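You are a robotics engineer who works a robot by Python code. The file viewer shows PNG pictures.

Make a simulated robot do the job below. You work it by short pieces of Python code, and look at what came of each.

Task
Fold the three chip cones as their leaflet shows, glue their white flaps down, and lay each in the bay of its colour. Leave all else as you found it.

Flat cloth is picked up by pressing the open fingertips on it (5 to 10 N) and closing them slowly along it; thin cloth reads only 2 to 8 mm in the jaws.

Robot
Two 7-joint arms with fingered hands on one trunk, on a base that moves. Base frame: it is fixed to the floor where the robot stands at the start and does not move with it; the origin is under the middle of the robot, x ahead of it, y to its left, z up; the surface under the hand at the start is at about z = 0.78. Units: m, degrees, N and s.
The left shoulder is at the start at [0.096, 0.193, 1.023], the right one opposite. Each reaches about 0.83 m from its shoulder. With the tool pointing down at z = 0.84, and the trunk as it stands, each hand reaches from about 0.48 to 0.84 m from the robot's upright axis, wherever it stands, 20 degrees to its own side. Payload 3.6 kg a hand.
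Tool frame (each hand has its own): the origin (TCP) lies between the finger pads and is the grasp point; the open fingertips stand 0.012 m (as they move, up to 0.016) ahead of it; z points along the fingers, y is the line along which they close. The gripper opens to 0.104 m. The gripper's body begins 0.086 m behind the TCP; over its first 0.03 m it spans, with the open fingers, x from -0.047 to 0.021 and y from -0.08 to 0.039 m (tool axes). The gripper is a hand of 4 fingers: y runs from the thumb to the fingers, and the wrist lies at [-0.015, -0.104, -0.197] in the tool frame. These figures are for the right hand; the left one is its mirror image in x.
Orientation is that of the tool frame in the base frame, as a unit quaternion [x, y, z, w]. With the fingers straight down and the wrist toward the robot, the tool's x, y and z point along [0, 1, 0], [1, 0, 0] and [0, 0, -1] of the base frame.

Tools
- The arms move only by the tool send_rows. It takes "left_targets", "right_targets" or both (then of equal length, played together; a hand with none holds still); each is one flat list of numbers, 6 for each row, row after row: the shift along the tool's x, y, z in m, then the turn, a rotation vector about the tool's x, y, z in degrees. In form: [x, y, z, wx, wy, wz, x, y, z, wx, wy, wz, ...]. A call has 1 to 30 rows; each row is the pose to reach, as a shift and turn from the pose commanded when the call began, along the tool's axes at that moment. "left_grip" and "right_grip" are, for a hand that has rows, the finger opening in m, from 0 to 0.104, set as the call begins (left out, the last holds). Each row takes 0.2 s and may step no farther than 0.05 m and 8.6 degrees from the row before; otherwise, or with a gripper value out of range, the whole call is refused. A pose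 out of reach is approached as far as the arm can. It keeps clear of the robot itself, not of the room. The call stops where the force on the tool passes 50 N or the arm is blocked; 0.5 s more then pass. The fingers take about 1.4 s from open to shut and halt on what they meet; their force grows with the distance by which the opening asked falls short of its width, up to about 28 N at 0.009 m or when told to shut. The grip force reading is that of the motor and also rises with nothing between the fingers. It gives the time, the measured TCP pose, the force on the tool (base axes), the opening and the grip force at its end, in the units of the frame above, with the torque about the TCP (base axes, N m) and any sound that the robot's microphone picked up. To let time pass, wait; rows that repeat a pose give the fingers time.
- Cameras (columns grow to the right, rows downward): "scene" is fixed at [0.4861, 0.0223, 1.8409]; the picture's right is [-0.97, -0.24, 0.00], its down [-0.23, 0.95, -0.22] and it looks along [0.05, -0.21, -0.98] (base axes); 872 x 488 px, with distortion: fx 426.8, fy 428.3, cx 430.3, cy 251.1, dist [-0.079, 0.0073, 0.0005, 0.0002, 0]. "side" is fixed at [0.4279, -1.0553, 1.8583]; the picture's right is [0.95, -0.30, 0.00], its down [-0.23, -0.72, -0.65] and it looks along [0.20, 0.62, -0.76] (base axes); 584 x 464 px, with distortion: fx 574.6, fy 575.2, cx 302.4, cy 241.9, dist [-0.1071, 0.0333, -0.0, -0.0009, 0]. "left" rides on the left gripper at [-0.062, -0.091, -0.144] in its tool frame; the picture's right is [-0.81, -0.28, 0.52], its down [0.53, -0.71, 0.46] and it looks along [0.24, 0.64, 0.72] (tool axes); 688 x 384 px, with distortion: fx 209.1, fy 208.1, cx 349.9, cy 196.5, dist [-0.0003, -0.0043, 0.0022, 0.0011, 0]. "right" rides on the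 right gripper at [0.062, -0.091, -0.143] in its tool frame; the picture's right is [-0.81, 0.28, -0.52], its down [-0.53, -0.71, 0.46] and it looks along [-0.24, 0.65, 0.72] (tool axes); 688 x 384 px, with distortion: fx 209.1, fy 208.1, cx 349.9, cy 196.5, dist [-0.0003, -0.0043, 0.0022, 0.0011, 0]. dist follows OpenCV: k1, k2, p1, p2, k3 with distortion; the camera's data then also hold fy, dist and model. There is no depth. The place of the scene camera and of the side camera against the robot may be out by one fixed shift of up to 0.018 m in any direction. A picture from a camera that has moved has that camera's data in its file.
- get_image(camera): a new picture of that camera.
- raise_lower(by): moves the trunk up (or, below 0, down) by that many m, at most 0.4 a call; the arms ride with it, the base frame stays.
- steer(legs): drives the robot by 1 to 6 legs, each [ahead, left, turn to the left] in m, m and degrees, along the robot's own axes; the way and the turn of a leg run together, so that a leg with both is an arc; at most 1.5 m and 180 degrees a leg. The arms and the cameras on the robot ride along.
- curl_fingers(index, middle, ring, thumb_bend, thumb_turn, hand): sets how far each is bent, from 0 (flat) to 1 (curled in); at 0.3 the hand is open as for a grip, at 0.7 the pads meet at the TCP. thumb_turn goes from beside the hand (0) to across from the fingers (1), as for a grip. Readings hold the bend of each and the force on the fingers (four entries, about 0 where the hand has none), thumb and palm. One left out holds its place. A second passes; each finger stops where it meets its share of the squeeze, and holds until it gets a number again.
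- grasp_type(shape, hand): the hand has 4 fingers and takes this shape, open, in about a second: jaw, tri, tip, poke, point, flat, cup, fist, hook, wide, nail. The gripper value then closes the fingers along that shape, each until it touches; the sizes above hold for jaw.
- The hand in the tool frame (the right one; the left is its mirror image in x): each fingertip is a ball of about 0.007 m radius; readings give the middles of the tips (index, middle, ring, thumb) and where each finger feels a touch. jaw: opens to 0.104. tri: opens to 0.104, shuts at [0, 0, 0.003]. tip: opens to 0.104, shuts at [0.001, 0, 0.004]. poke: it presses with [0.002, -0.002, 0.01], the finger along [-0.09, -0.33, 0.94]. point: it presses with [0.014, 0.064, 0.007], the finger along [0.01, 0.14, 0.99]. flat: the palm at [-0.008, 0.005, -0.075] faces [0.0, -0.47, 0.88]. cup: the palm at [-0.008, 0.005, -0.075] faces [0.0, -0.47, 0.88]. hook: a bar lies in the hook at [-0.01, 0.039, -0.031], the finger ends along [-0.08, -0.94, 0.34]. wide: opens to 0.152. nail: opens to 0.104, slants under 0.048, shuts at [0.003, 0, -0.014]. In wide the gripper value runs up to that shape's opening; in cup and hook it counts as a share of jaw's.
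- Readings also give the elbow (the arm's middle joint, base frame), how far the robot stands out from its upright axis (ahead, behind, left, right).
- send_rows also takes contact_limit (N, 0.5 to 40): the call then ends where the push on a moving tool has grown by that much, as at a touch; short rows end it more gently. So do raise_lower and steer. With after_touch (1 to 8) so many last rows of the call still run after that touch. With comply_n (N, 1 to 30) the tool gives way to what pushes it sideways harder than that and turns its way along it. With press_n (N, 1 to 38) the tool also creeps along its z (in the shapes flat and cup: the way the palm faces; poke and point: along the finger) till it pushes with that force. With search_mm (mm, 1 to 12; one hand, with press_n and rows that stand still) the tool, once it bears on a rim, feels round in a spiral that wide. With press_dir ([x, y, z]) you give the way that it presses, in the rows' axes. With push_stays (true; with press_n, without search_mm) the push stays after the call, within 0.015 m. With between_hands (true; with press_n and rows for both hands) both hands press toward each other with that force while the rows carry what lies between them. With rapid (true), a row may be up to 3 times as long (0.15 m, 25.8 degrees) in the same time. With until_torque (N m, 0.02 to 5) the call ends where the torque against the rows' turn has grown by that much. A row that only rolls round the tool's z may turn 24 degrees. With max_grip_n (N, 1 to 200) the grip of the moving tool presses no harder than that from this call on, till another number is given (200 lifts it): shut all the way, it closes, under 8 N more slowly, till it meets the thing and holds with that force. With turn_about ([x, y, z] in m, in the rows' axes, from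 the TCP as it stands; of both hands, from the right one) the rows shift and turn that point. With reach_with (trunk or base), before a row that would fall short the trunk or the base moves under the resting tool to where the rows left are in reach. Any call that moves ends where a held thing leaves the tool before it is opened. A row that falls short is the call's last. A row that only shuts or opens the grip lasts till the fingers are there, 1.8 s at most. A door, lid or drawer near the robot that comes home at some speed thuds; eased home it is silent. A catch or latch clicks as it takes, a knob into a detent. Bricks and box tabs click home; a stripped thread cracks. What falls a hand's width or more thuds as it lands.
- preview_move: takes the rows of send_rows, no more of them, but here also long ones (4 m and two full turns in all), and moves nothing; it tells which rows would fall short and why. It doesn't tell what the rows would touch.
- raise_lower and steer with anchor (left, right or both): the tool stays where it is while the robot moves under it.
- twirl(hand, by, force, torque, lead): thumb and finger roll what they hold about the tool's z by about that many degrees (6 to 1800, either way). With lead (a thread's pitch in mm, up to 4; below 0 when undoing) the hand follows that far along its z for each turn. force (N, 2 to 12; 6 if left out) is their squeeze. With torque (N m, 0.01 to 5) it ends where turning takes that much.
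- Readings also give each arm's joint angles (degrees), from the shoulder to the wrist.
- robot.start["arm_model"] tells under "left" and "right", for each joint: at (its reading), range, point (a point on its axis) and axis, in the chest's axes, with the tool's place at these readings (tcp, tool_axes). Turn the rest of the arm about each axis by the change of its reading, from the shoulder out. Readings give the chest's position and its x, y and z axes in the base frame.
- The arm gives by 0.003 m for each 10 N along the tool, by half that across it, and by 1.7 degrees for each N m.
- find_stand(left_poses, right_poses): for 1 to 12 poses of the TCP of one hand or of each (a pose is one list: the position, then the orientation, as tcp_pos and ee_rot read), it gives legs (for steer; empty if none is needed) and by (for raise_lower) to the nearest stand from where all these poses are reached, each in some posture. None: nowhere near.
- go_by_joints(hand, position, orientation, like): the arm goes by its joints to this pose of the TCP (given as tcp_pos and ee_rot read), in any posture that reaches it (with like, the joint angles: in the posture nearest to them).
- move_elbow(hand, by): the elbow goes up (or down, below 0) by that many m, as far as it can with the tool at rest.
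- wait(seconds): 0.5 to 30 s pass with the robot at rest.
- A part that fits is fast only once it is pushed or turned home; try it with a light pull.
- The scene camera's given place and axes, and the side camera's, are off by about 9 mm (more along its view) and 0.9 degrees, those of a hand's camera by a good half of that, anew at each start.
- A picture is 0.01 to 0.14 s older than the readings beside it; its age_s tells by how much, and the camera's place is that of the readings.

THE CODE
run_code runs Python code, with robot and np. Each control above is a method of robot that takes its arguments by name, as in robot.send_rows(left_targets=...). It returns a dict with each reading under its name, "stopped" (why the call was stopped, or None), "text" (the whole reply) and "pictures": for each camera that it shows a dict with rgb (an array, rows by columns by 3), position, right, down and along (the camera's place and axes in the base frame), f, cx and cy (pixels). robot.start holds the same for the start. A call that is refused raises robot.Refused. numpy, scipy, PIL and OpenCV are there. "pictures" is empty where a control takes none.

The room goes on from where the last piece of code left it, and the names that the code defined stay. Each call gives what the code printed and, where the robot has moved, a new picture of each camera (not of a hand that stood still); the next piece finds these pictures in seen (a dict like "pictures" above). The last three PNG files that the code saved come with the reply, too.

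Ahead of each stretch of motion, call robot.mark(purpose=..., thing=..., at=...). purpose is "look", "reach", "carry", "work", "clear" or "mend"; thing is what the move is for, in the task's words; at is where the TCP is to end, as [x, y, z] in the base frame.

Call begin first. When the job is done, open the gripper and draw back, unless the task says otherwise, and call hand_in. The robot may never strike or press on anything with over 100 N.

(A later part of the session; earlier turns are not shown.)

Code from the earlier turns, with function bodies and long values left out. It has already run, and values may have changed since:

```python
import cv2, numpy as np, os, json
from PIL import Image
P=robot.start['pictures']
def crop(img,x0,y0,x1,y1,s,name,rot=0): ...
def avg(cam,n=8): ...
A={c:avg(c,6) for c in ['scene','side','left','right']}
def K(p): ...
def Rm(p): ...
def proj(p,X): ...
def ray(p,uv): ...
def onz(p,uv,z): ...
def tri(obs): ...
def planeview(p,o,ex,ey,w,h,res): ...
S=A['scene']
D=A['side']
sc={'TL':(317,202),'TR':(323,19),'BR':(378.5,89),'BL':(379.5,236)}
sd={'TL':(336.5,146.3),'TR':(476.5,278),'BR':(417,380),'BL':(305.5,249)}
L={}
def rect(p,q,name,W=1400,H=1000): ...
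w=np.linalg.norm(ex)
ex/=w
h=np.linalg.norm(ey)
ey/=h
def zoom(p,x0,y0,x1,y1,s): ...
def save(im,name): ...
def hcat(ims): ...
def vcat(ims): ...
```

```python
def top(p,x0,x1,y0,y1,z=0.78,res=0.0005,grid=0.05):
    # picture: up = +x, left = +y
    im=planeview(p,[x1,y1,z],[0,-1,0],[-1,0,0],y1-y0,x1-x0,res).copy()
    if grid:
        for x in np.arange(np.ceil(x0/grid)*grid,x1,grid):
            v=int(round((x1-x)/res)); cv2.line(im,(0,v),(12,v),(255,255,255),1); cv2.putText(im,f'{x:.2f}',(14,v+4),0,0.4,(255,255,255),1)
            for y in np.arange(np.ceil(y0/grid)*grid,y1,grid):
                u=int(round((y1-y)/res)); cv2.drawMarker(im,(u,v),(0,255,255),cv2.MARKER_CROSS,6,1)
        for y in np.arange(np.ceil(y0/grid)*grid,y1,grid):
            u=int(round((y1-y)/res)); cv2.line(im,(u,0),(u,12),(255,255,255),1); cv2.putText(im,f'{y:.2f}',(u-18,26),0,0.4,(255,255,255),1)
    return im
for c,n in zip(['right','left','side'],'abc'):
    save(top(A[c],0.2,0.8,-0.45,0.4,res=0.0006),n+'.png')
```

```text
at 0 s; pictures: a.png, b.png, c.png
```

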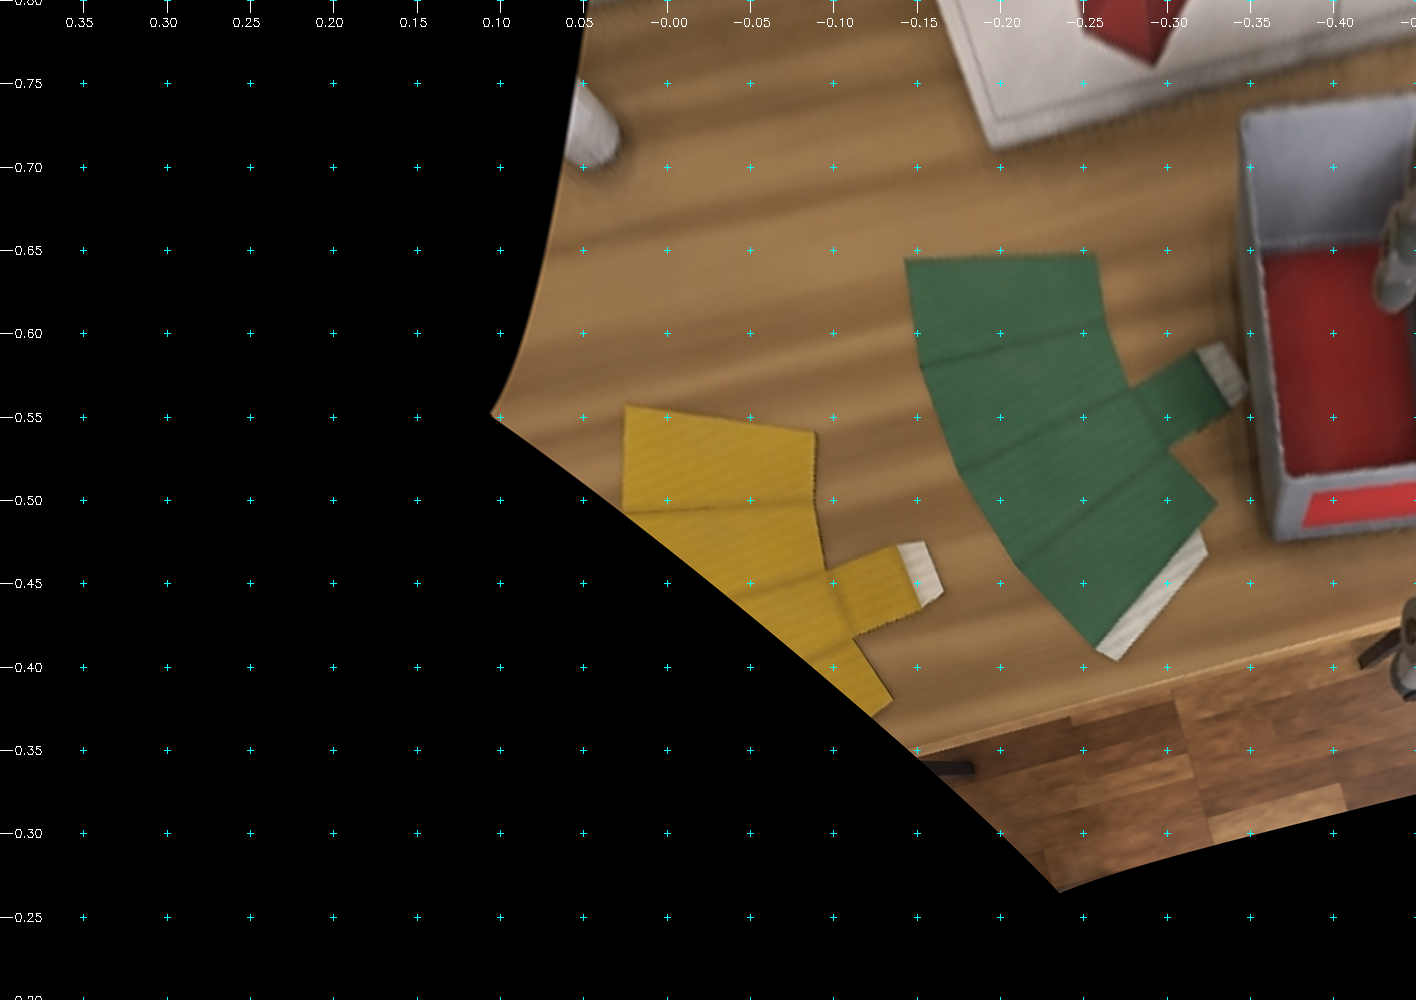

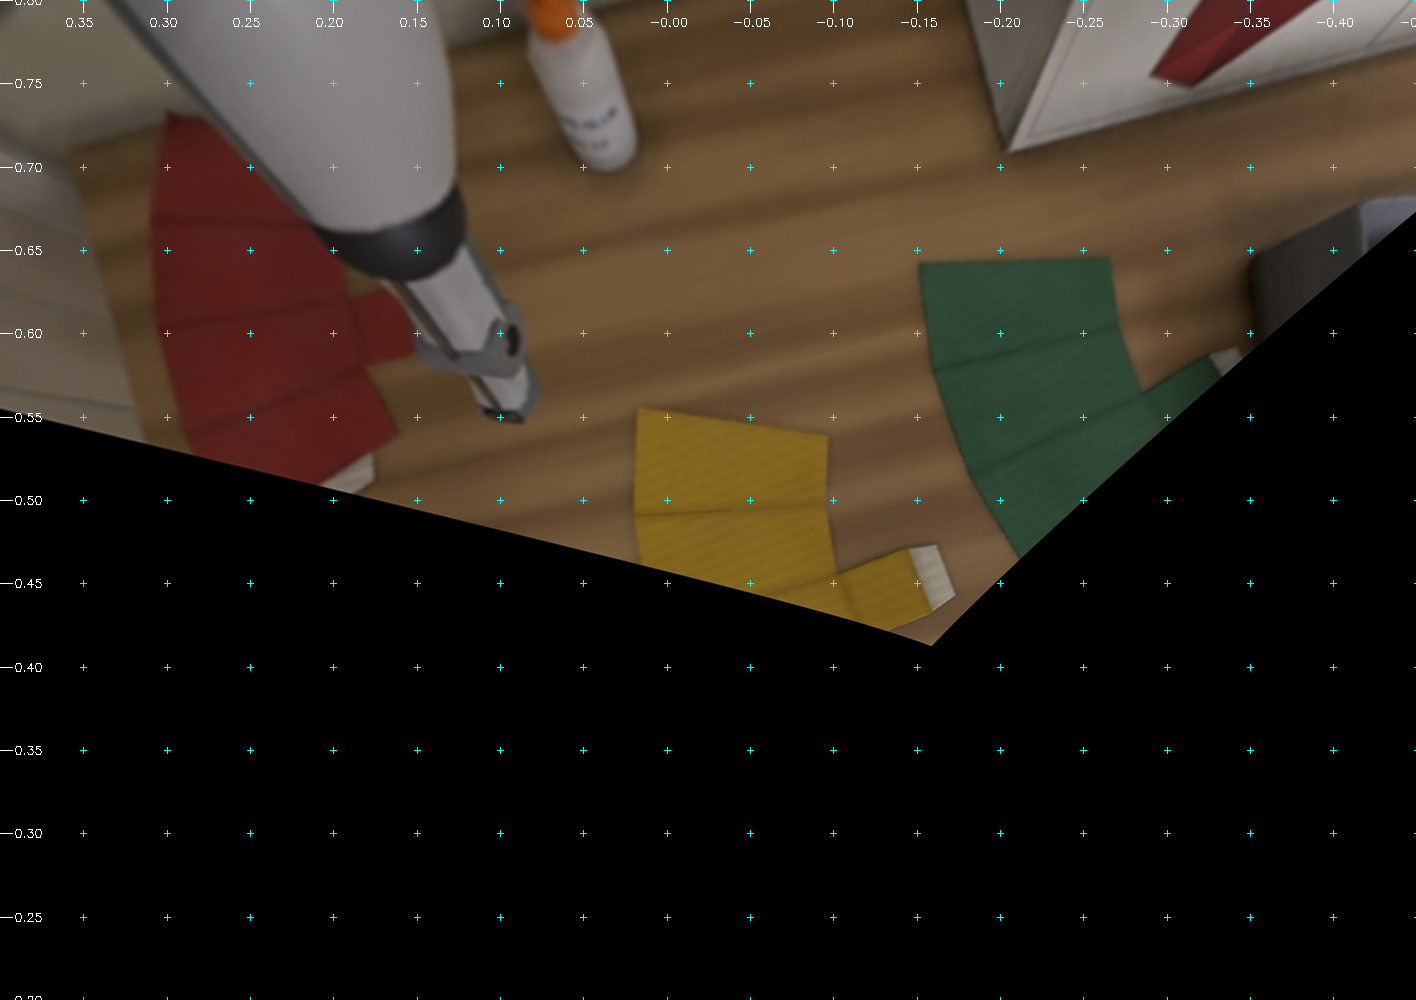

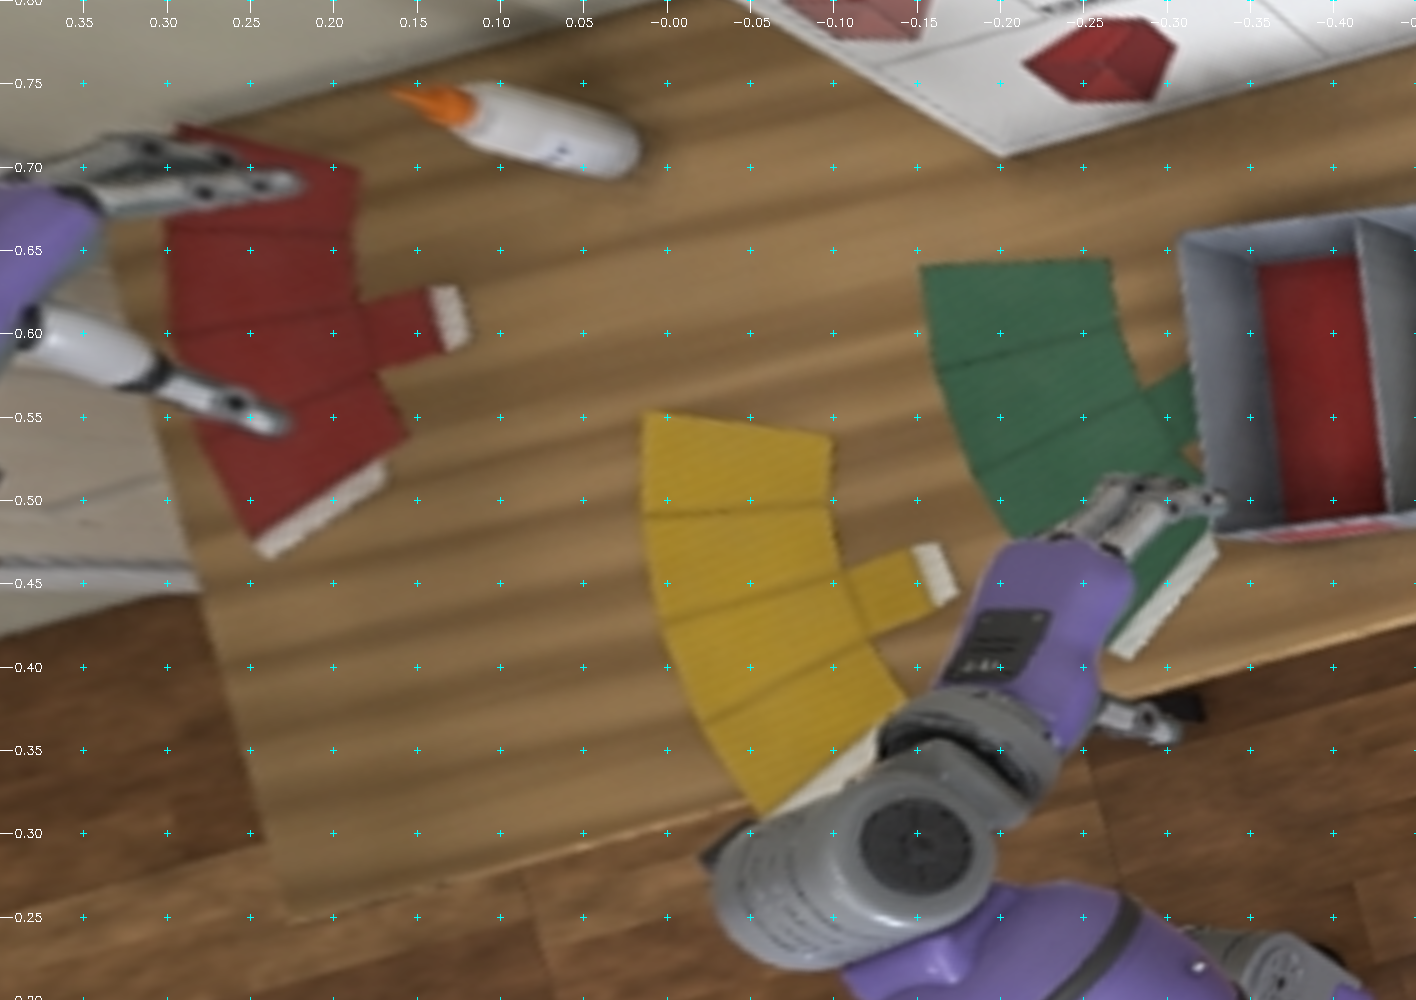

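```python
import time
from scipy.spatial.transform import Rotation as Rot, Slerp
from scipy.optimize import least_squares
st=dict(robot.start)
def pose(h,s=None):
    s=s or st
    return np.array(s[h+'_tcp_pos'],float),Rot.from_quat(s[h+'_ee_rot']).as_matrix()
save(hcat([zoom(D,130,50,270,165,7),zoom(D,95,225,250,330,5)]),'a.png')
save(zoom(S,400,60,620,205,7),'b.png')
save(zoom(D,215,275,380,460,7),'c.png')
import inspect
print([m for m in dir(robot) if not m.startswith('_')])
for m in ['send_rows','preview_move','curl_fingers','find_stand','go_by_joints','steer','mark']:
    try: print(m,inspect.signature(getattr(robot,m)))
    except Exception as e: print(m,e)
```

```text
['Refused', 'start']
send_rows (**given)
preview_move (**given)
curl_fingers (**given)
find_stand (**given)
go_by_joints (**given)
steer (**given)
mark (**given)
at 0 s; pictures: a.png, b.png, c.png
```

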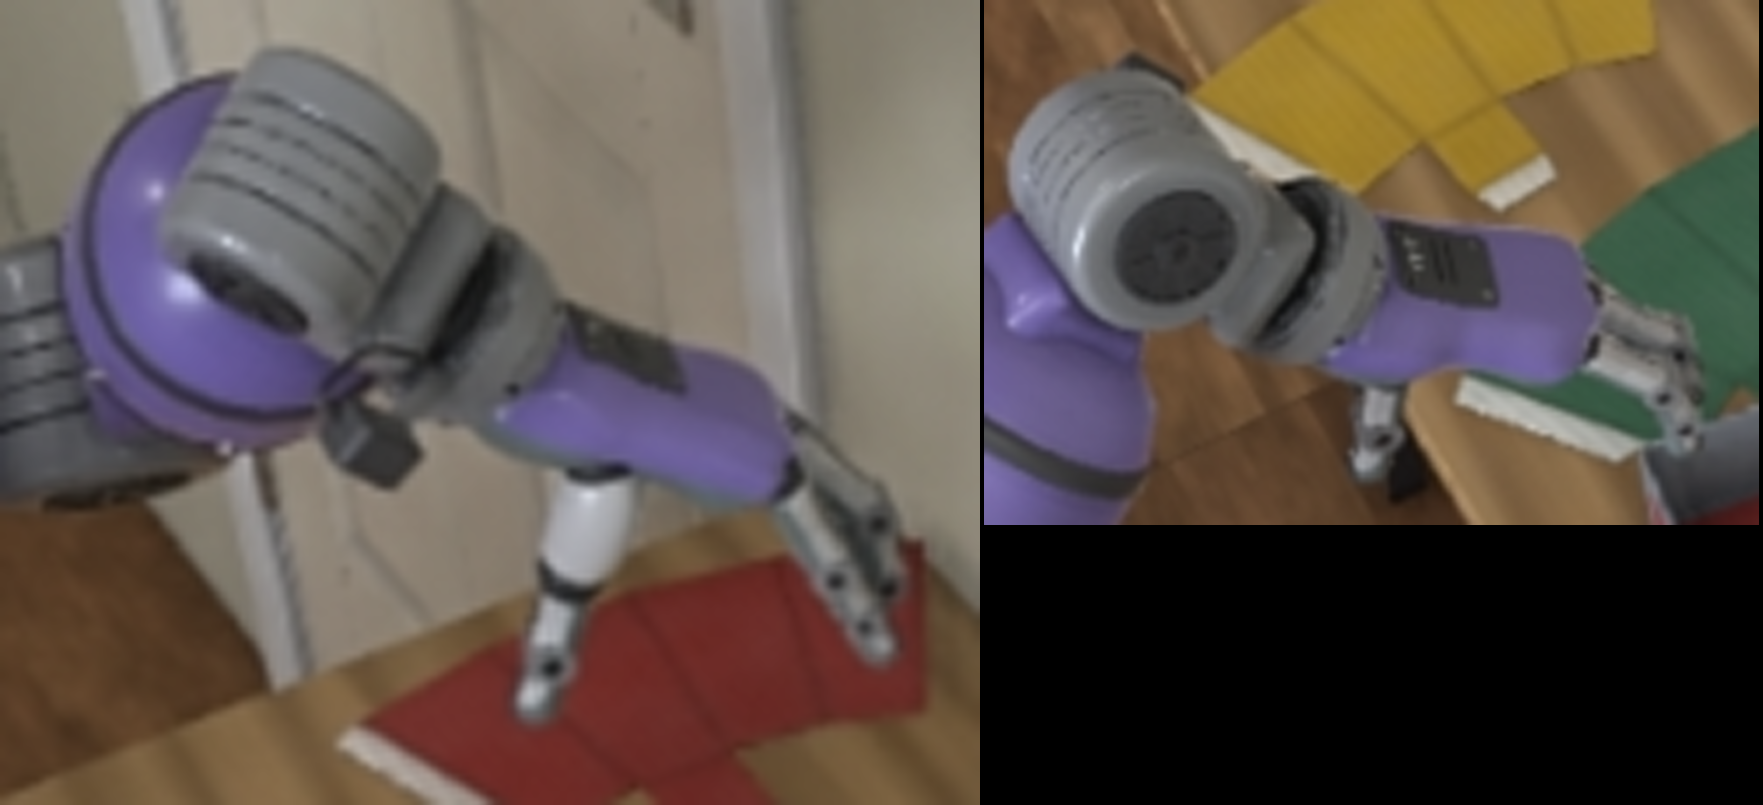

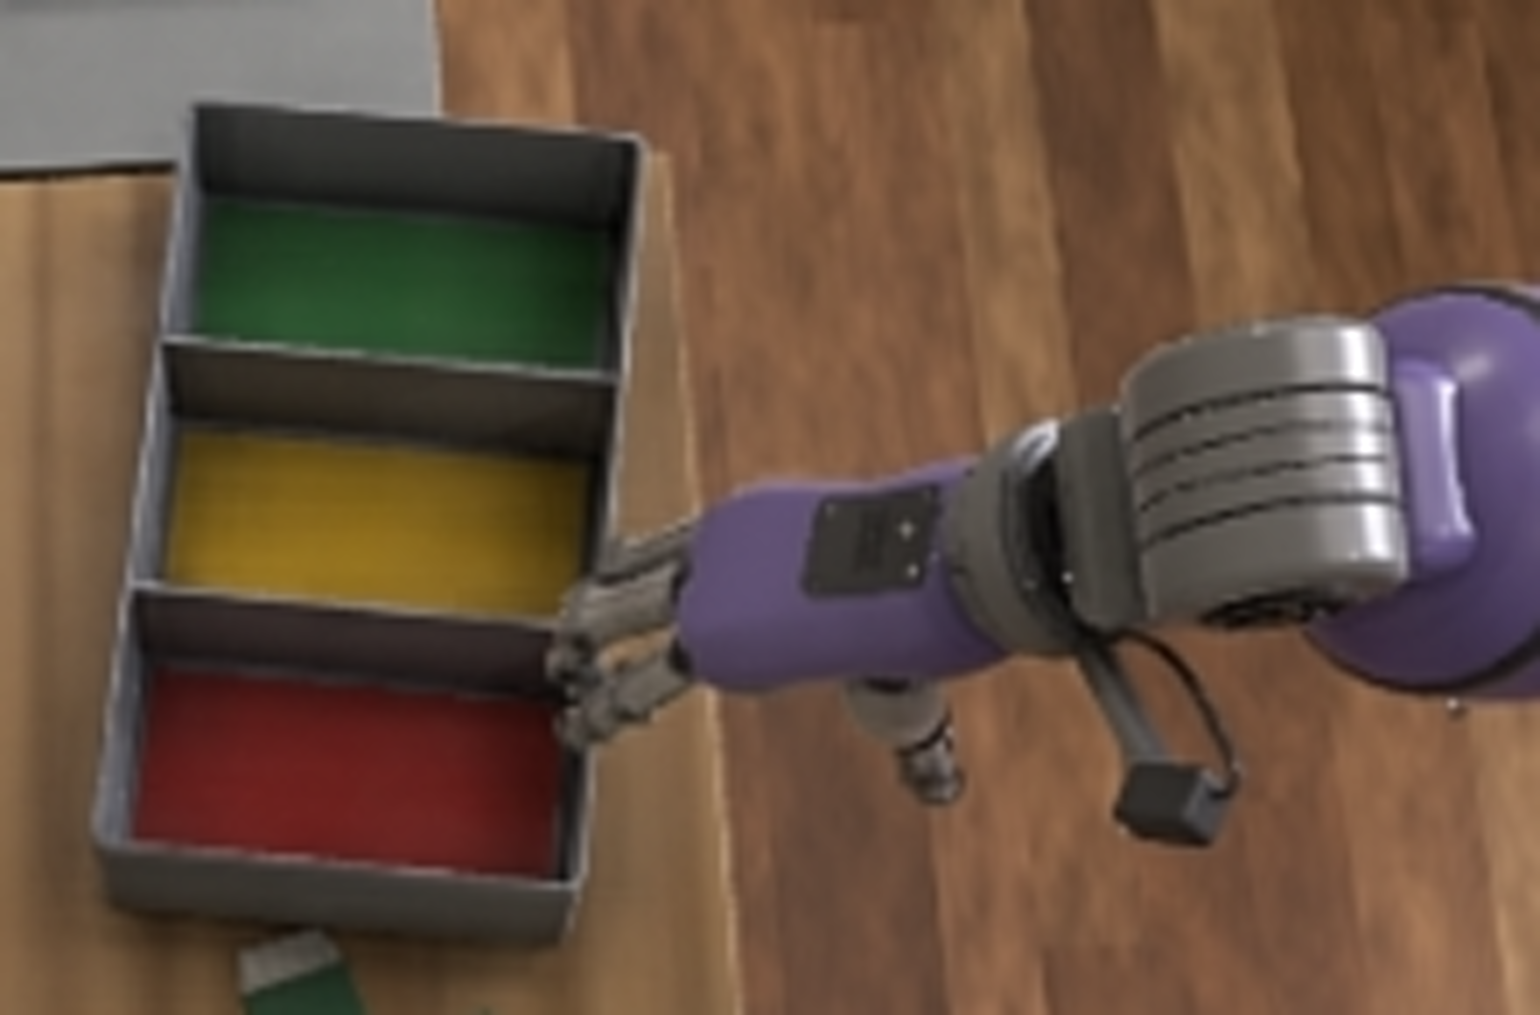

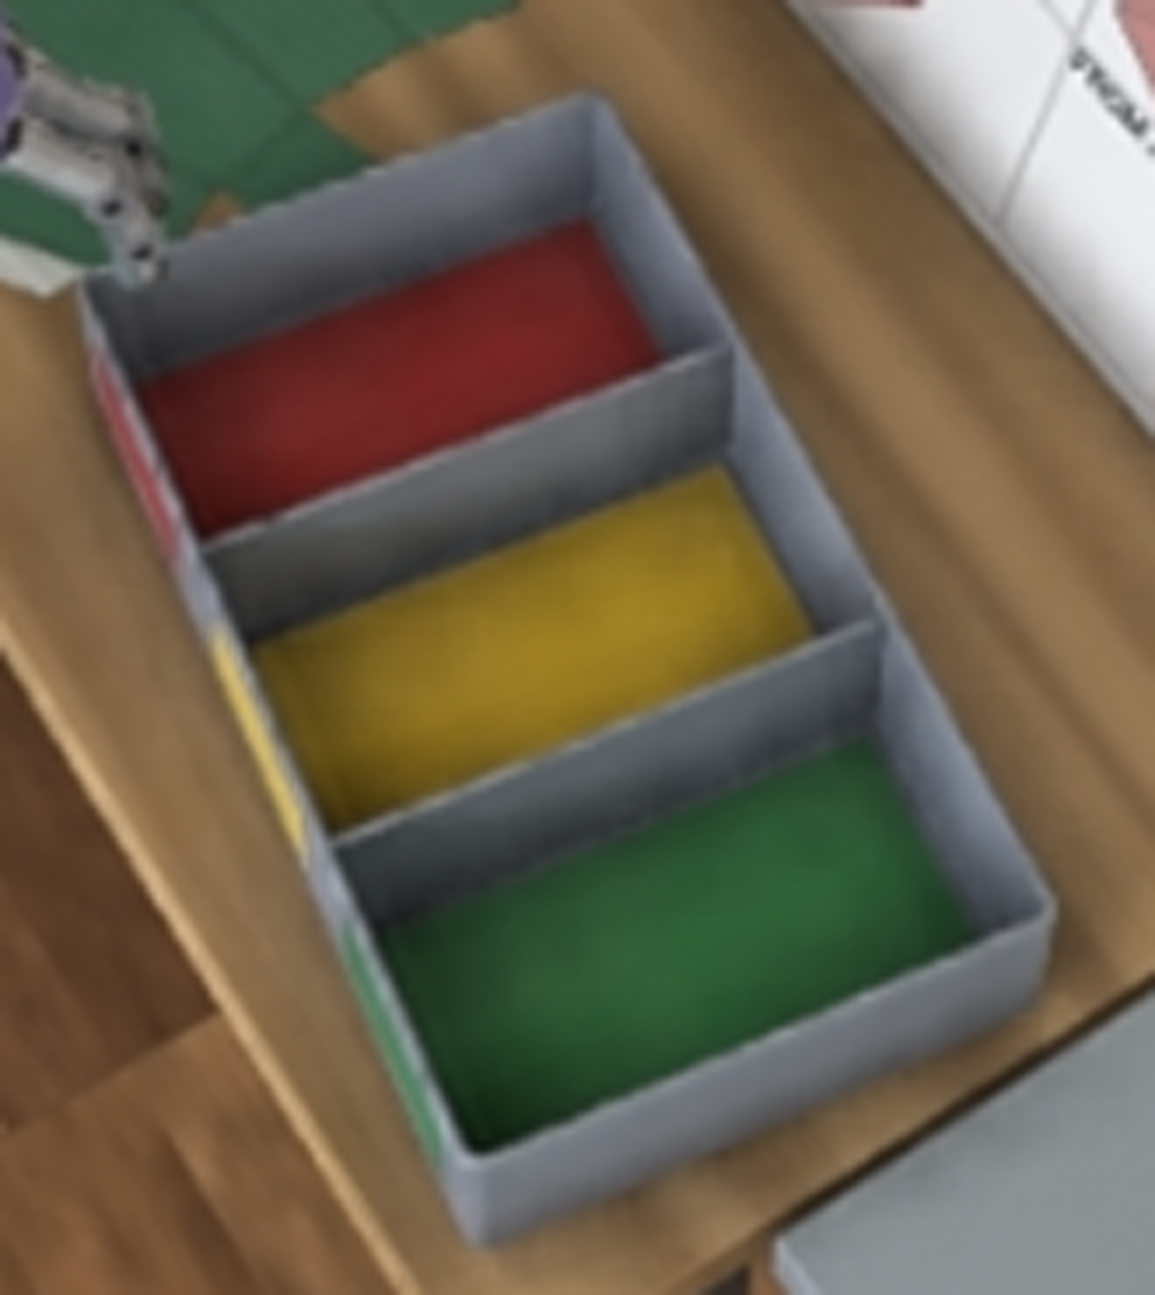

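```python
from scipy.ndimage import map_coordinates
ZT=0.78
def blank_verts(wm=0.067,wn=0.0425,l=0.115,e=0.0455,g=0.015,f=0.0145,fl=0.095,gi=0.003,fi=0.003):
    # frame: origin middle of B's mouth edge, x toward the narrow end, y left (C,T side)
    d=2*np.arcsin((wm-wn)/2/l); Rm_=wm/2/np.sin(d/2); Rn=Rm_-l
    ap=np.array([Rm_*np.cos(d/2),0]); V={}
    for i in range(5):
        a=(i-1.5)*d; u=np.array([-np.cos(a),np.sin(a)])
        V[f'M{i}']=ap+Rm_*u; V[f'N{i}']=ap+Rn*u
    t=(V['N0']-V['M0'])/l; n=np.array([t[1],-t[0]])
    V['F0']=V['M0']+f*n+fi*t; V['F2']=V['M0']+fl*t; V['F1']=V['F2']+f*n-fi*t
    V['E1']=V['N1']+[e,0]; V['E2']=V['N2']+[e,0]
    V['G1']=V['E1']+[g,gi]; V['G2']=V['E2']+[g,-gi]
    return V
V0=blank_verts()
OUT=['M0','M1','M2','M3','M4','N4','N3','N2','E2','G2','G1','E1','N1','N0','F2','F1','F0']
def R2(a): a=np.radians(a); return np.array([[np.cos(a),-np.sin(a)],[np.sin(a),np.cos(a)]])
def fit2(V,pts):
    a=np.array([V[k] for k in pts]);b=np.array(list(pts.values()))
    ac=a-a.mean(0);bc=b-b.mean(0); th=np.degrees(np.arctan2((ac[:,0]*bc[:,1]-ac[:,1]*bc[:,0]).sum(),(ac*bc).sum()))
    return np.r_[b.mean(0)-R2(th)@a.mean(0),th]
px=lambda u,v:(0.8-v*0.0006,0.4-u*0.0006)
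pick={'right':{'green':dict(M4=px(905,258),N4=px(1096,253),M0=px(1095,648),N0=px(1218,503)),'yellow':dict(M4=px(626,405),N4=px(816,433),N0=px(893,700))},
'left':{'green':dict(M4=px(919,263),N4=px(1111,258),M3=px(933,371)),'yellow':dict(M4=px(638,408),N4=px(828,436),N2=px(837,574)),'red':dict(M4=px(168,111),N0=px(398,433),M3=px(151,216))},
'side':{'green':dict(M4=px(920,267),N4=px(1111,259),F0=px(1130,660)),'yellow':dict(M4=px(645,411),N4=px(833,437),M0=px(765,815)),'red':dict(M4=px(176,123),N0=px(411,436),M0=px(254,541))}}
q=lambda u,v:(0.8-v*0.0007,0.45-u*0.0007)
pick['scene']={'green':dict(M4=q(882,266),N4=q(1044,259),M0=q(1049,592),N0=q(1150,467)),'yellow':dict(N4=q(807,413),M0=q(753,743),N0=q(875,641)),'red':dict(M4=q(246,153),N4=q(400,189),M1=q(264,421))}
def cam_adj(p,d):
    p=dict(p); Rr=Rot.from_rotvec(d[3:]).as_matrix()
    p['position']=p['position']+d[:3]
    for k in ['right','down','along']: p[k]=Rr@p[k]
    return p
def samp(p,uv):
    im=p['rgb'].astype(float)
    return np.stack([map_coordinates(im[...,c],[uv[...,1],uv[...,0]],order=1,mode='constant',cval=-1) for c in range(3)],-1)
def klass(c):
    c=np.asarray(c,float); s=c.sum(-1)+1e-6; r,g,b=c[...,0]/s,c[...,1]/s,c[...,2]/s
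    out=np.full(r.shape,'o',dtype='<U6')
    out[(r>0.40)&(r<0.53)&(g>0.30)&(g<0.36)&(b>0.155)&(b<0.26)]='wood'
    out[(r>0.52)&(g<0.25)]='red'
    out[(g>0.39)&(r<0.33)]='green'
    out[(b<0.145)&(g>0.355)&(r>0.44)]='yellow'
    out[(abs(r-0.35)<0.035)&(b>0.28)&(abs(g-0.335)<0.02)&(s>300)]='white'
    out[c.min(-1)<0]='x'
    return out
def edge_pts(p,a,b,incls,outcls,rng=3.5,step=2.5,margin=3):
    ua,ub=proj(p,[a,b])
    if min(ua.min(),ub.min())<-5000: return np.zeros((0,2))
    Lp=np.linalg.norm(ub-ua); n=int((Lp-2*margin)/step)+1
    if n<1: return np.zeros((0,2))
    t=np.linspace(margin/Lp,1-margin/Lp,n) if n>1 else np.array([.5])
    X=np.asarray(a)+t[:,None]*(np.asarray(b)-a); uv=proj(p,X); tv=proj(p,X+1e-3*(np.asarray(b)-a))-uv; tv/=np.linalg.norm(tv,axis=1,keepdims=True)
    nv=np.c_[-tv[:,1],tv[:,0]]; s=np.linspace(-rng,rng,29)
    c=samp(p,uv[:,None]+s[None,:,None]*nv[:,None])
    c0=c[:,:3].mean(1);c1=c[:,-3:].mean(1);k0=klass(c0);k1=klass(c1)
    ok=(np.isin(k0,incls)&np.isin(k1,outcls))|(np.isin(k1,incls)&np.isin(k0,outcls))
    ok&=(c.min((1,2))>=0)
    dv=c1-c0; w=((c-c0[:,None])*dv[:,None]).sum(-1)/((dv*dv).sum(-1)[:,None]+1e-9)
    off=rng-np.clip(w,0,1).mean(1)*2*rng
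    return (uv+off[:,None]*nv)[ok]
def b3(V,bp,k,z=None): return np.r_[R2(bp[2])@V[k]+bp[:2],ZT if z is None else z]
def edge_res(p,a,b,uv):
    d=ray(p,uv); n=np.cross(a-p['position'],b-p['position']); n/=np.linalg.norm(n)
    return d@n*p['f']
EP=[]
for c in pick:
    for col in pick[c]:
        bp=fit2(V0,pick[c][col]); 
        for i,k in enumerate(OUT):
            k2=OUT[(i+1)%len(OUT)]
            white=(k[0] in 'FG' or k2[0] in 'FG') and k!='N0'
            uv=edge_pts(A[c],b3(V0,bp,k),b3(V0,bp,k2),['white'] if white else [col],['wood'],rng=3,margin=2)
            if len(uv): EP.append((c,col,k,k2,uv))
        for k,k2 in [('M0','F2'),('E1','E2')]:
            uv=edge_pts(A[c],b3(V0,bp,k),b3(V0,bp,k2),['white'],[col],rng=3,margin=3)
            if len(uv): EP.append((c,col,k,k2,uv))
        print(c,col,bp.round(4),sum(len(e[4]) for e in EP if e[0]==c and e[1]==col))
cams=['right','left','side','scene'];cols=['yellow','green','red'];keys=list(V0)
def unpack(x):
    return {k:V0[k]+x[2*i:2*i+2] for i,k in enumerate(keys)},{c:x[34+3*i:37+3*i] for i,c in enumerate(cols)},{c:x[43+6*i:49+6*i] for i,c in enumerate(cams)}
def res(x):
    V,B,C=unpack(x); PC={c:cam_adj(A[c],C[c]) for c in cams}
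    r=[edge_res(PC[c],b3(V,B[col],k),b3(V,B[col],k2),uv)/0.4 for c,col,k,k2,uv in EP]
    r.append(x[:34]/0.003)
    for c in cams: r.append(C[c]/(np.r_[[.003]*3,[.005]*3] if c in('left','right') else np.r_[[.012]*3,[.01]*3]))
    return np.concatenate(r)
x0=np.r_[np.zeros(34),np.concatenate([fit2(V0,pick['side'][c]) for c in cols]),np.zeros(24)]
sol=least_squares(res,x0,loss='soft_l1',x_scale='jac')
Vf,Bp,Cd=unpack(sol.x); print(np.sqrt(np.mean(sol.fun**2)))
for k in keys: print(k,(Vf[k]*1e3).round(1),((Vf[k]-V0[k])*1e3).round(1))
print(Bp)
for c in cams: print(c,(Cd[c][:3]*1e3).round(1),np.degrees(Cd[c][3:]).round(2))
```

```text
right green [  0.4871  -0.1924 -57.9839] 207
right yellow [ 3.92600e-01  2.60000e-03 -6.78759e+01] 170
left green [  0.4849  -0.1998 -58.3359] 163
left yellow [ 3.91500e-01 -4.90000e-03 -6.76034e+01] 191
left red [  0.5692   0.2973 -74.8479] 81
side green [  0.4842  -0.2012 -57.7354] 76
side yellow [ 3.92300e-01 -8.60000e-03 -6.75627e+01] 70
side red [  0.5635   0.2893 -73.3796] 72
scene green [  0.4582  -0.2184 -56.877 ] 109
scene yellow [ 3.63400e-01 -2.48000e-02 -6.72653e+01] 93
scene red [  0.532    0.275  -73.8198] 97
0.4587178284759088
M0 [ 14.3 -99.2] [ 0.2 -0.2]
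N0 [123.  -63.4] [-0.3 -0.7]
M1 [  0.3 -31.8] [0.3 1.7]
N1 [114.2 -20.1] [-0.2  1.1]
M2 [ 0.4 34.2] [0.4 0.7]
N2 [114.3  21.6] [-0.   0.3]
M3 [14.5 98.4] [ 0.3 -0.6]
N3 [123.3  63. ] [-0.   0.3]
M4 [ 41.4 158.7] [-0.6 -1.3]
N4 [140.2 101.1] [-0.7 -0.4]
F0 [  22.1 -111.8] [0.5 0. ]
F2 [104.8 -69.9] [ 0.4 -0.8]
F1 [102.3 -85.5] [-3.8 -1.7]
E1 [160.  -20.3] [0.2 0.9]
E2 [160.1  21.4] [0.2 0.1]
G1 [175.5 -15. ] [0.7 3.2]
G2 [175.9  16.1] [ 1.  -2.2]
{'yellow': array([ 3.90899543e-01, -1.53489222e-03, -6.78808665e+01]), 'green': array([  0.48443794,  -0.19530505, -58.00287205]), 'red': array([  0.56552145,   0.29787494, -74.57806416])}
right [-1.7 -2.6 -2.2] [-0.   -0.01  0.03]
left [ 1.7  2.5 -2. ] [-0.    0.51  0.3 ]
side [-6.5 -0.6  2.8] [ 0.11 -0.08 -0.18]
scene [6.3 1.5 2.6] [ 1.06 -1.17 -0.79]
at 0 s; pictures: none, as the robot has not moved
```

```python
AC={c:cam_adj(A[c],Cd[c]) for c in cams}
S,D=AC['scene'],AC['side']
# tray rim corners
s7=lambda u,v:(400+(u+.5)/7-.5,60+(v+.5)/7-.5); d7=lambda u,v:(215+(u+.5)/7-.5,275+(v+.5)/7-.5)
TR={}
for k,a,b in [('red_near',(580,886),(80,285)),('red_far',(98,842),(596,92)),('ry_far',(134,585),(733,347)),('yg_far',(166,340),(884,622)),('yg_near',(620,380),(330,848)),('gr_far',(192,101),(1054,905)),('gr_near',(643,137),(474,1163))]:
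    TR[k],e=tri([(S,s7(*a)),(D,d7(*b))]); print(k,TR[k].round(4),np.round(e,4))
tip,e=tri([(AC['left'],(325+15.2,175+18.8)),(D,(260+(994-754)/12,140+145/12))]);print('nozzle',tip,e)
for c,n in zip(['scene','side','right'],'abc'):
    save(top(AC[c],0.2,0.95,-0.75,0.42,res=0.0008),n+'.png')
```

```text
red_near [ 0.4732 -0.366   0.8393] [0.0002 0.0002]
red_far [ 0.644  -0.3452  0.84  ] [0.0001 0.0001]
ry_far [ 0.6548 -0.446   0.8378] [0.0001 0.0001]
yg_far [ 0.6662 -0.5463  0.8368] [0.0002 0.0002]
yg_near [ 0.4971 -0.5656  0.8371] [0.0002 0.0002]
gr_far [ 0.6788 -0.6445  0.8424] [0.0004 0.0004]
gr_near [ 0.5084 -0.6654  0.8423] [0.0007 0.0007]
nozzle [0.71273823 0.04104164 0.89303519] [np.float64(0.0016547520743291958), np.float64(0.001654752074329268)]
at 0 s; pictures: a.png, b.png, c.png
```

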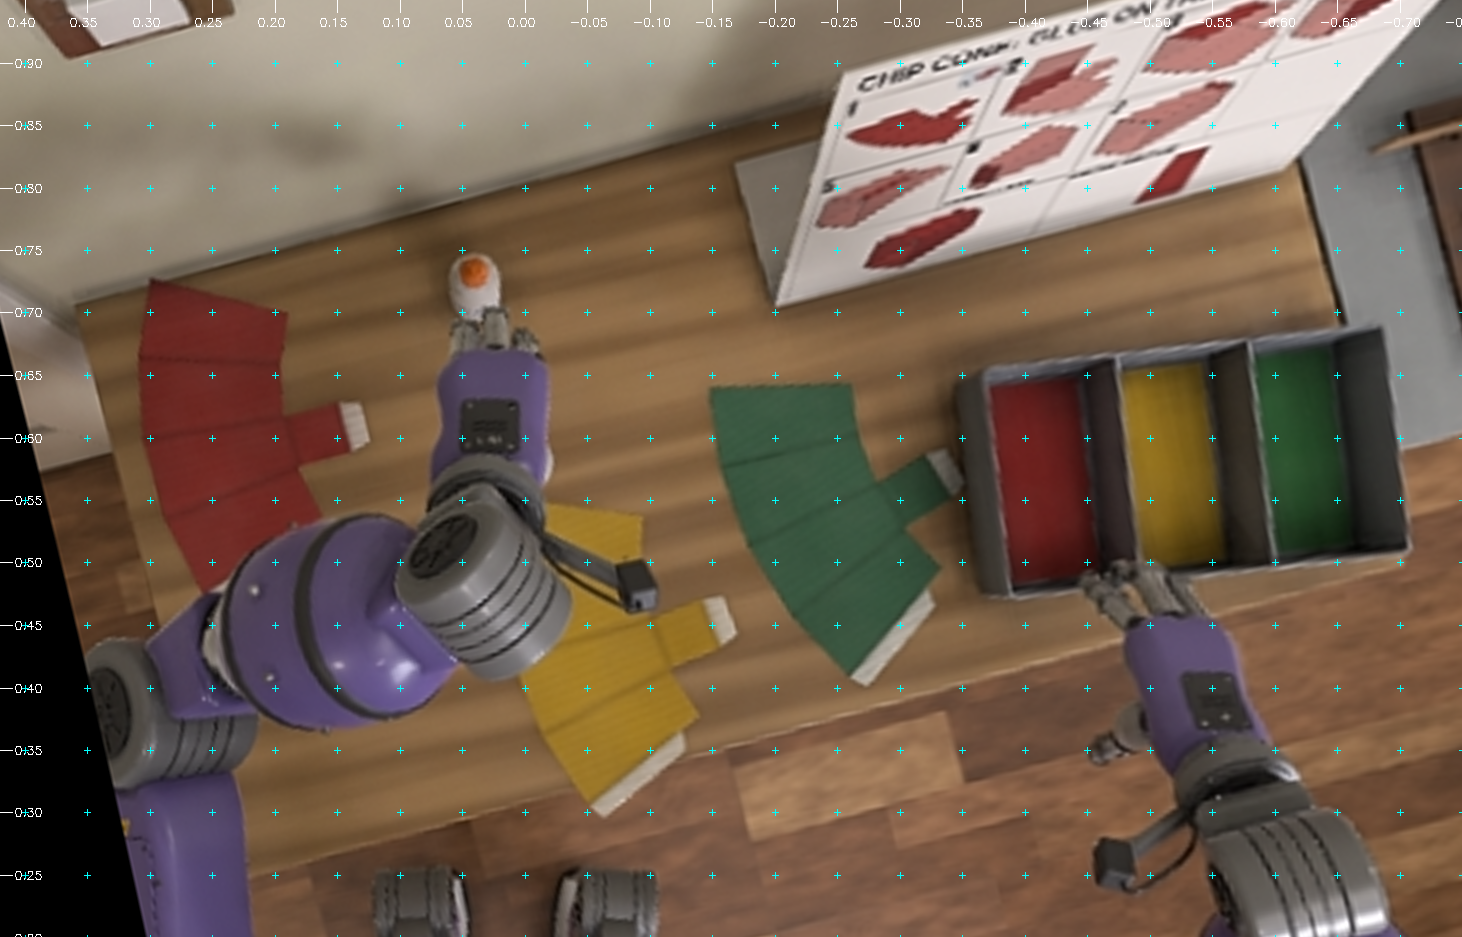

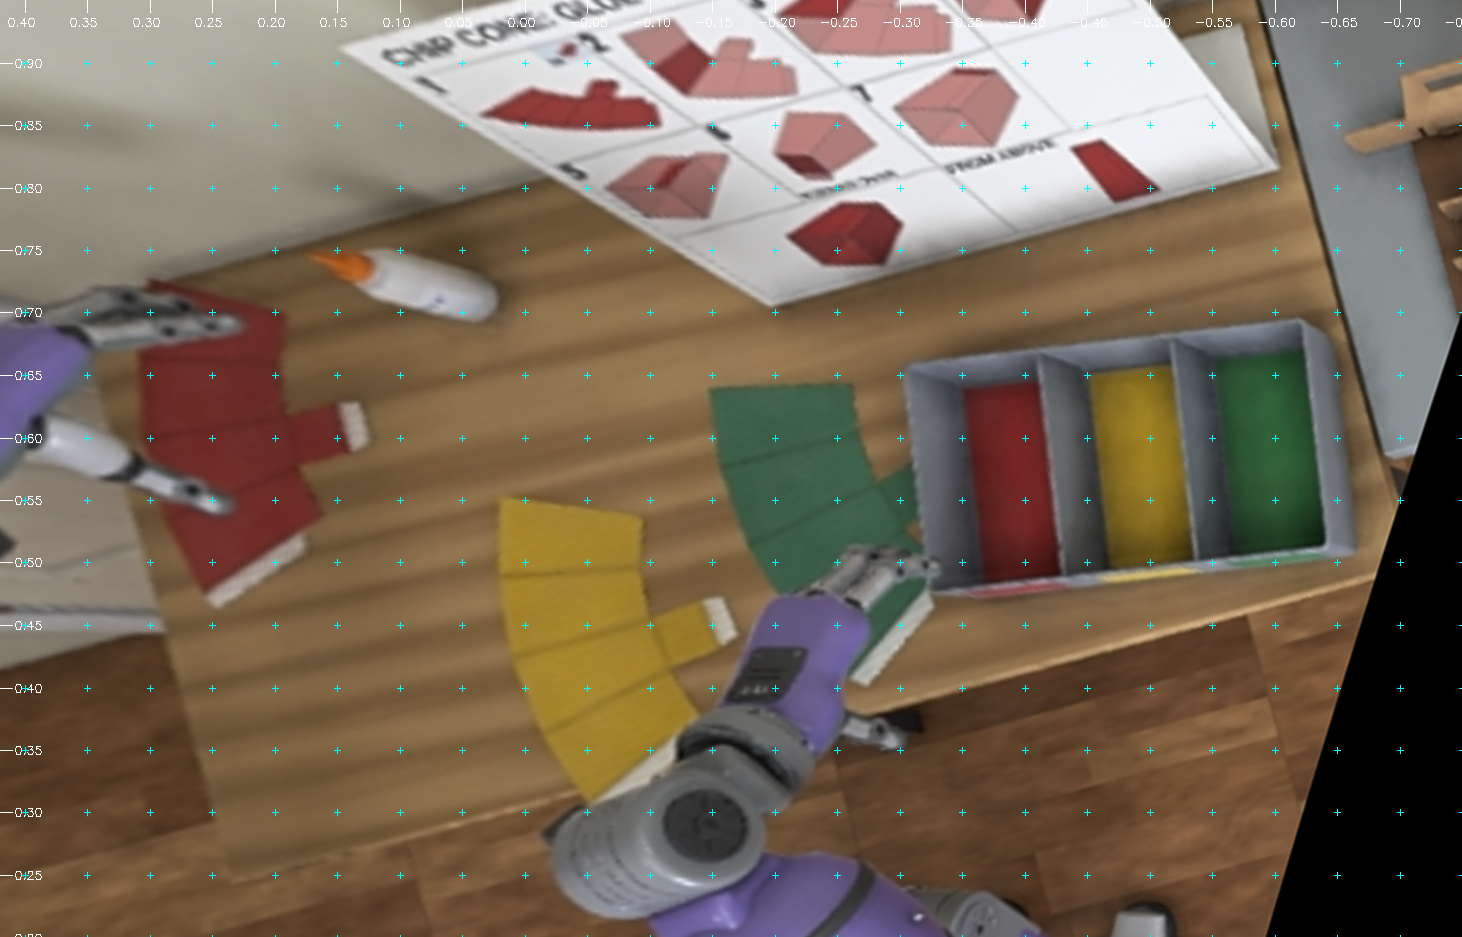

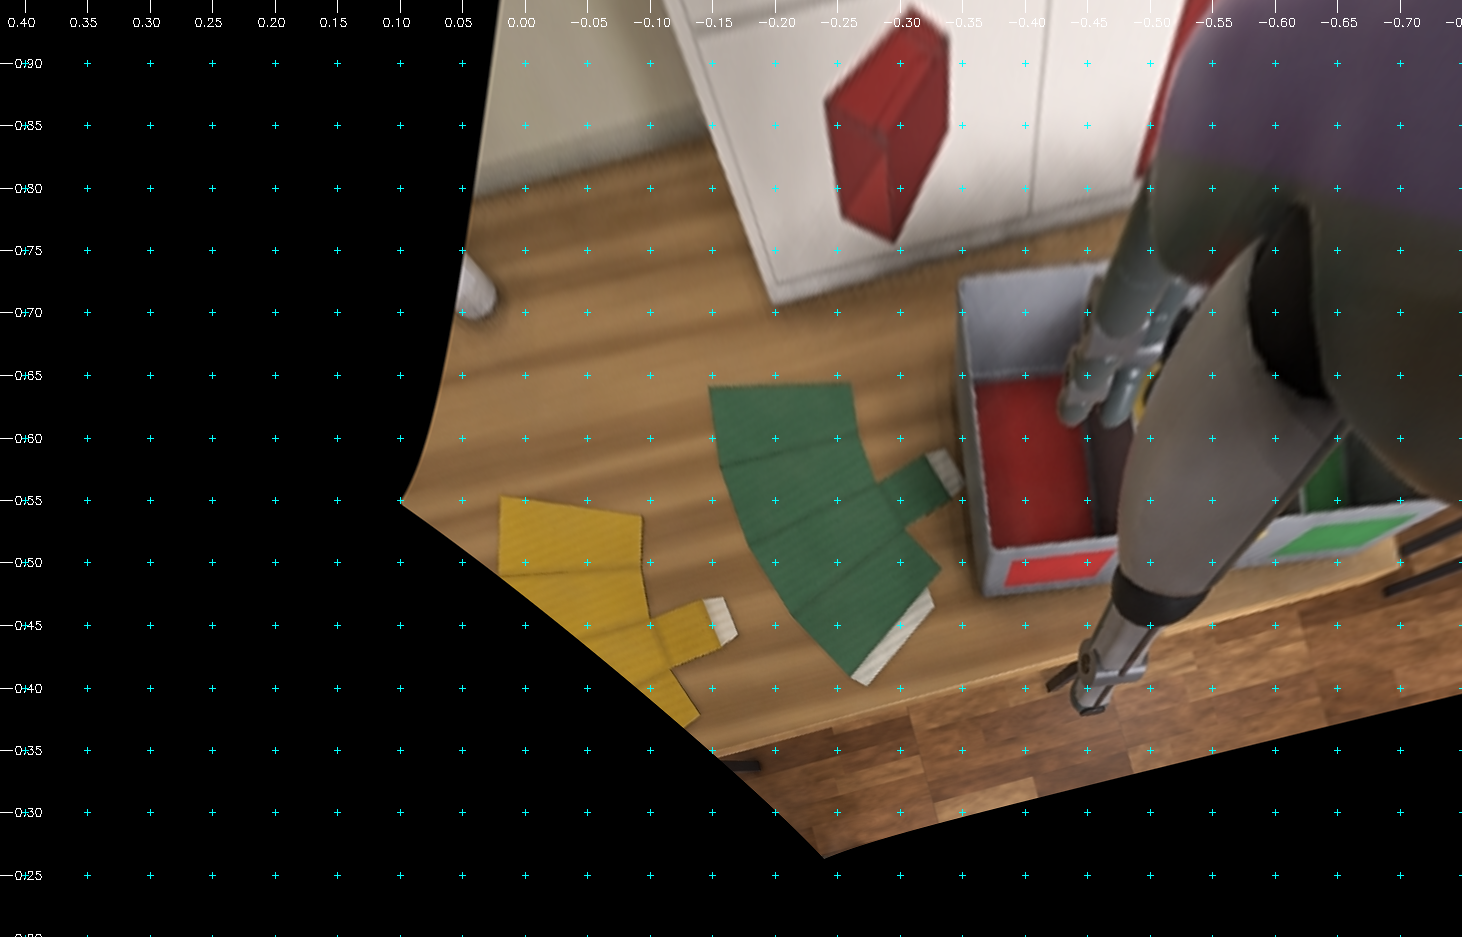

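```python
AM=robot.start['arm_model']
TH=15.04; O=np.array([0.305,0.0,ZT]); RT=Rot.from_euler('z',TH,degrees=True).as_matrix()
def W(p): return O+np.asarray(p,float)@RT.T      # table frame -> base frame
def Wi(p): return (np.asarray(p,float)-O)@RT
def rv(ax,deg): ax=np.asarray(ax,float); return Rot.from_rotvec(ax/np.linalg.norm(ax)*np.radians(deg)).as_matrix()
def Rx(a): return rv([1,0,0],a)
def Ry(a): return rv([0,1,0],a)
def Rz(a): return rv([0,0,1],a)
def unit(v): v=np.asarray(v,float); return v/np.linalg.norm(v)
def rod(k,t):
    Kx=np.array([[0,-k[2],k[1]],[k[2],0,-k[0]],[-k[1],k[0],0]]); return np.eye(3)+np.sin(t)*Kx+(1-np.cos(t))*Kx@Kx
ARM={}
for h in ['left','right']:
    m=AM[h]; ax=np.array(m['axis']); ax/=np.linalg.norm(ax,axis=1,keepdims=True); pt=np.array(m['point'])
    def meet(ids):
        M=sum(np.eye(3)-np.outer(ax[i],ax[i]) for i in ids); b=sum((np.eye(3)-np.outer(ax[i],ax[i]))@pt[i] for i in ids); return np.linalg.solve(M,b)
    ARM[h]=dict(q0=np.array(m['at']),rng=np.array(m['range']),ax=ax,pt=pt,tcp=np.array(m['tcp']),R=Rot.from_matrix(np.array(m['tool_axes']).T).as_matrix(),wr=meet([4,5,6]),sh=meet([0,1,2]),el=pt[3])
    print(h,ARM[h]['wr'],ARM[h]['sh'],(ARM[h]['wr']-ARM[h]['tcp'])@ARM[h]['R'],np.linalg.norm(ARM[h]['el']-ARM[h]['sh']),np.linalg.norm(ARM[h]['el']-ARM[h]['wr']))
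def chest(s=None):
    s=s or st
    return np.array(s['chest position']),Rot.from_matrix(np.array(s['chest axes']).T).as_matrix()
def fk(h,q,ch):
    a=ARM[h]; R=ch[1].copy(); t=ch[0].copy(); axs=[];pts=[];fr=[]
    for i in range(7):
        axs.append(R@a['ax'][i]); pts.append(R@a['pt'][i]+t)
        Ri=rod(a['ax'][i],np.radians(q[i]-a['q0'][i])); t=t+R@(a['pt'][i]-Ri@a['pt'][i]); R=R@Ri; fr.append((R,t))
    return dict(p=R@a['tcp']+t,R=R@a['R'],axs=np.array(axs),pts=np.array(pts),wr=R@a['wr']+t,el=pts[3],sh=fr[0][0]@a['sh']+fr[0][1])
def ik(h,p,R,ch,q,it=60,wmid=0.3):
    a=ARM[h]; q=np.array(q,float); lo,hi=a['rng'].T; mid=(lo+hi)/2; hw=(hi-lo)/2
    for k in range(it):
        f=fk(h,q,ch); e=np.r_[p-f['p'],0.25*Rot.from_matrix(R@f['R'].T).as_rotvec()]
        J=np.vstack([np.cross(f['axs'],f['p']-f['pts']).T,0.25*f['axs'].T])
        Jp=J.T@np.linalg.inv(J@J.T+1e-4*np.eye(6)); s=(q-mid)/hw
        dq=Jp@e+(np.eye(7)-Jp@J)@(-wmid*s**7*(k<it-8))
        dq*=min(1,0.25/(np.abs(dq).max()+1e-9)); q=np.clip(q+np.degrees(dq),lo,hi)
        if np.linalg.norm(e)<2e-4 and np.abs(dq).max()<2e-3: break
    f=fk(h,q,ch); e=np.r_[p-f['p'],0.25*Rot.from_matrix(R@f['R'].T).as_rotvec()]
    return q,np.linalg.norm(e),np.minimum(q-lo,hi-q).min()
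def mir(h,v):
    v=np.array(v,float)
    if h=='left': v[...,0]*=-1
    return v
FA=np.array([0,0.602,0.799]); WR=np.array([-0.015,-0.104,-0.197])
MCP=np.array([[0.012,0.034,-0.064],[-0.012,0.036,-0.062],[-0.036,0.032,-0.066]]); TB=np.array([0.0,-0.035,-0.085])
def hand_sph(h,tips):
    # tips: 4x3 in right-hand convention
    s=[(WR,0.05),(WR+0.045*FA,0.04),(WR+0.075*FA,0.038),(np.array([0.062,-0.093,-0.147]),0.018),(np.array([0.04,-0.078,-0.145]),0.008)]
    for t in np.linspace(0,1,5):
        c=(1-t)*(WR+0.095*FA)+t*np.array([-0.012,0.026,-0.069])
        for dx in(-0.018,0,0.018): s.append((c+[dx,0,0],0.018))
    for i in range(3):
        d=tips[i]-MCP[i]; Ld=np.linalg.norm(d); n=unit(np.cross(d,[1,0,0])); bul=np.sqrt(max(0.039**2-(Ld/2)**2,0))*0.8
        for t in np.linspace(0,1,8): s.append((MCP[i]+t*d+n*bul*(1-abs(2*t-1)),0.009-0.002*t))
    for t in np.linspace(0,1,9): s.append((TB+t*(tips[3]-TB)+np.array([0,-0.006,0])*(1-abs(2*t-1)),0.013 if t<0.4 else 0.009-0.002*t))
    return mir(h,np.array([x[0] for x in s])),np.array([x[1] for x in s])
def arm_sph(f):
    d=unit(f['el']-f['wr']); c=[f['wr']+d*0.095,f['wr']+d*0.15,f['wr']+d*0.21,f['el']]; r=[0.062,0.05,0.045,0.055]
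    for t in(0.25,0.5,0.75): c.append(f['el']+t*(f['sh']-f['el'])); r.append(0.045)
    return np.array(c),np.array(r)
JAW_O=np.array([[0.006,0.059,0.003],[-0.011,0.059,0.004],[-0.028,0.06,0],[0,-0.06,0.002]]); JAW_S=np.array([[0.006,0.007,0.004],[-0.011,0.007,0.004],[-0.027,0.008,0],[0,-0.008,0.003]])
def draw_sph(im,p,C,r,x0,y0,s,col=(0,255,0)):
    uv=proj(p,C); dep=(C-p['position'])@p['along']
    for a,rr,d in zip(uv,r,dep):
        if a[0]>-5000: cv2.circle(im,(int((a[0]-x0+.5)*s),int((a[1]-y0+.5)*s)),max(1,int(rr/d*p['f']*s)),col,1,cv2.LINE_AA)
ims=[]
for p,box,s in [(D,(20,40,280,420),3.5),(S,(340,80,700,488),3.3)]:
    im=zoom(p,*box,s).copy()
    for h in ['left','right']:
        f=fk(h,st[h+'_joint angles'],chest()); print(f['p'],st[h+'_tcp_pos'],f['el'])
        C,r=hand_sph(h,JAW_O); pp,RR=pose(h); draw_sph(im,p,C@RR.T+pp,r,box[0],box[1],s); draw_sph(im,p,*arm_sph(f),box[0],box[1],s,(255,255,0))
    ims.append(im)
save(ims[0],'a.png');save(ims[1],'b.png')
```

```text
left [0.23890886 0.02609556 0.35309058] [1.99965825e-02 1.92589157e-01 9.24784964e-06] [ 0.01502028 -0.10445302 -0.19719683] 0.31333364020106635 0.28945577407955536
right [ 0.14431969 -0.41110415  0.21796844] [ 2.00160915e-02 -1.92599334e-01  4.26340396e-06] [-0.01498407 -0.10445421 -0.19722414] 0.31339072890196656 0.2894740318484297
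[0.58707898 0.0128066  0.97718912] [0.5868, 0.0117, 0.9775] [0.40458023 0.23424389 0.98748694]
[ 0.43049193 -0.3944618   0.92568272] [0.4295, -0.3964, 0.9254] [ 0.09906076 -0.49958257  0.96681986]
[0.58707898 0.0128066  0.97718912] [0.5868, 0.0117, 0.9775] [0.40458023 0.23424389 0.98748694]
[ 0.43049193 -0.3944618   0.92568272] [0.4295, -0.3964, 0.9254] [ 0.09906076 -0.49958257  0.96681986]
at 0 s; pictures: a.png, b.png
```

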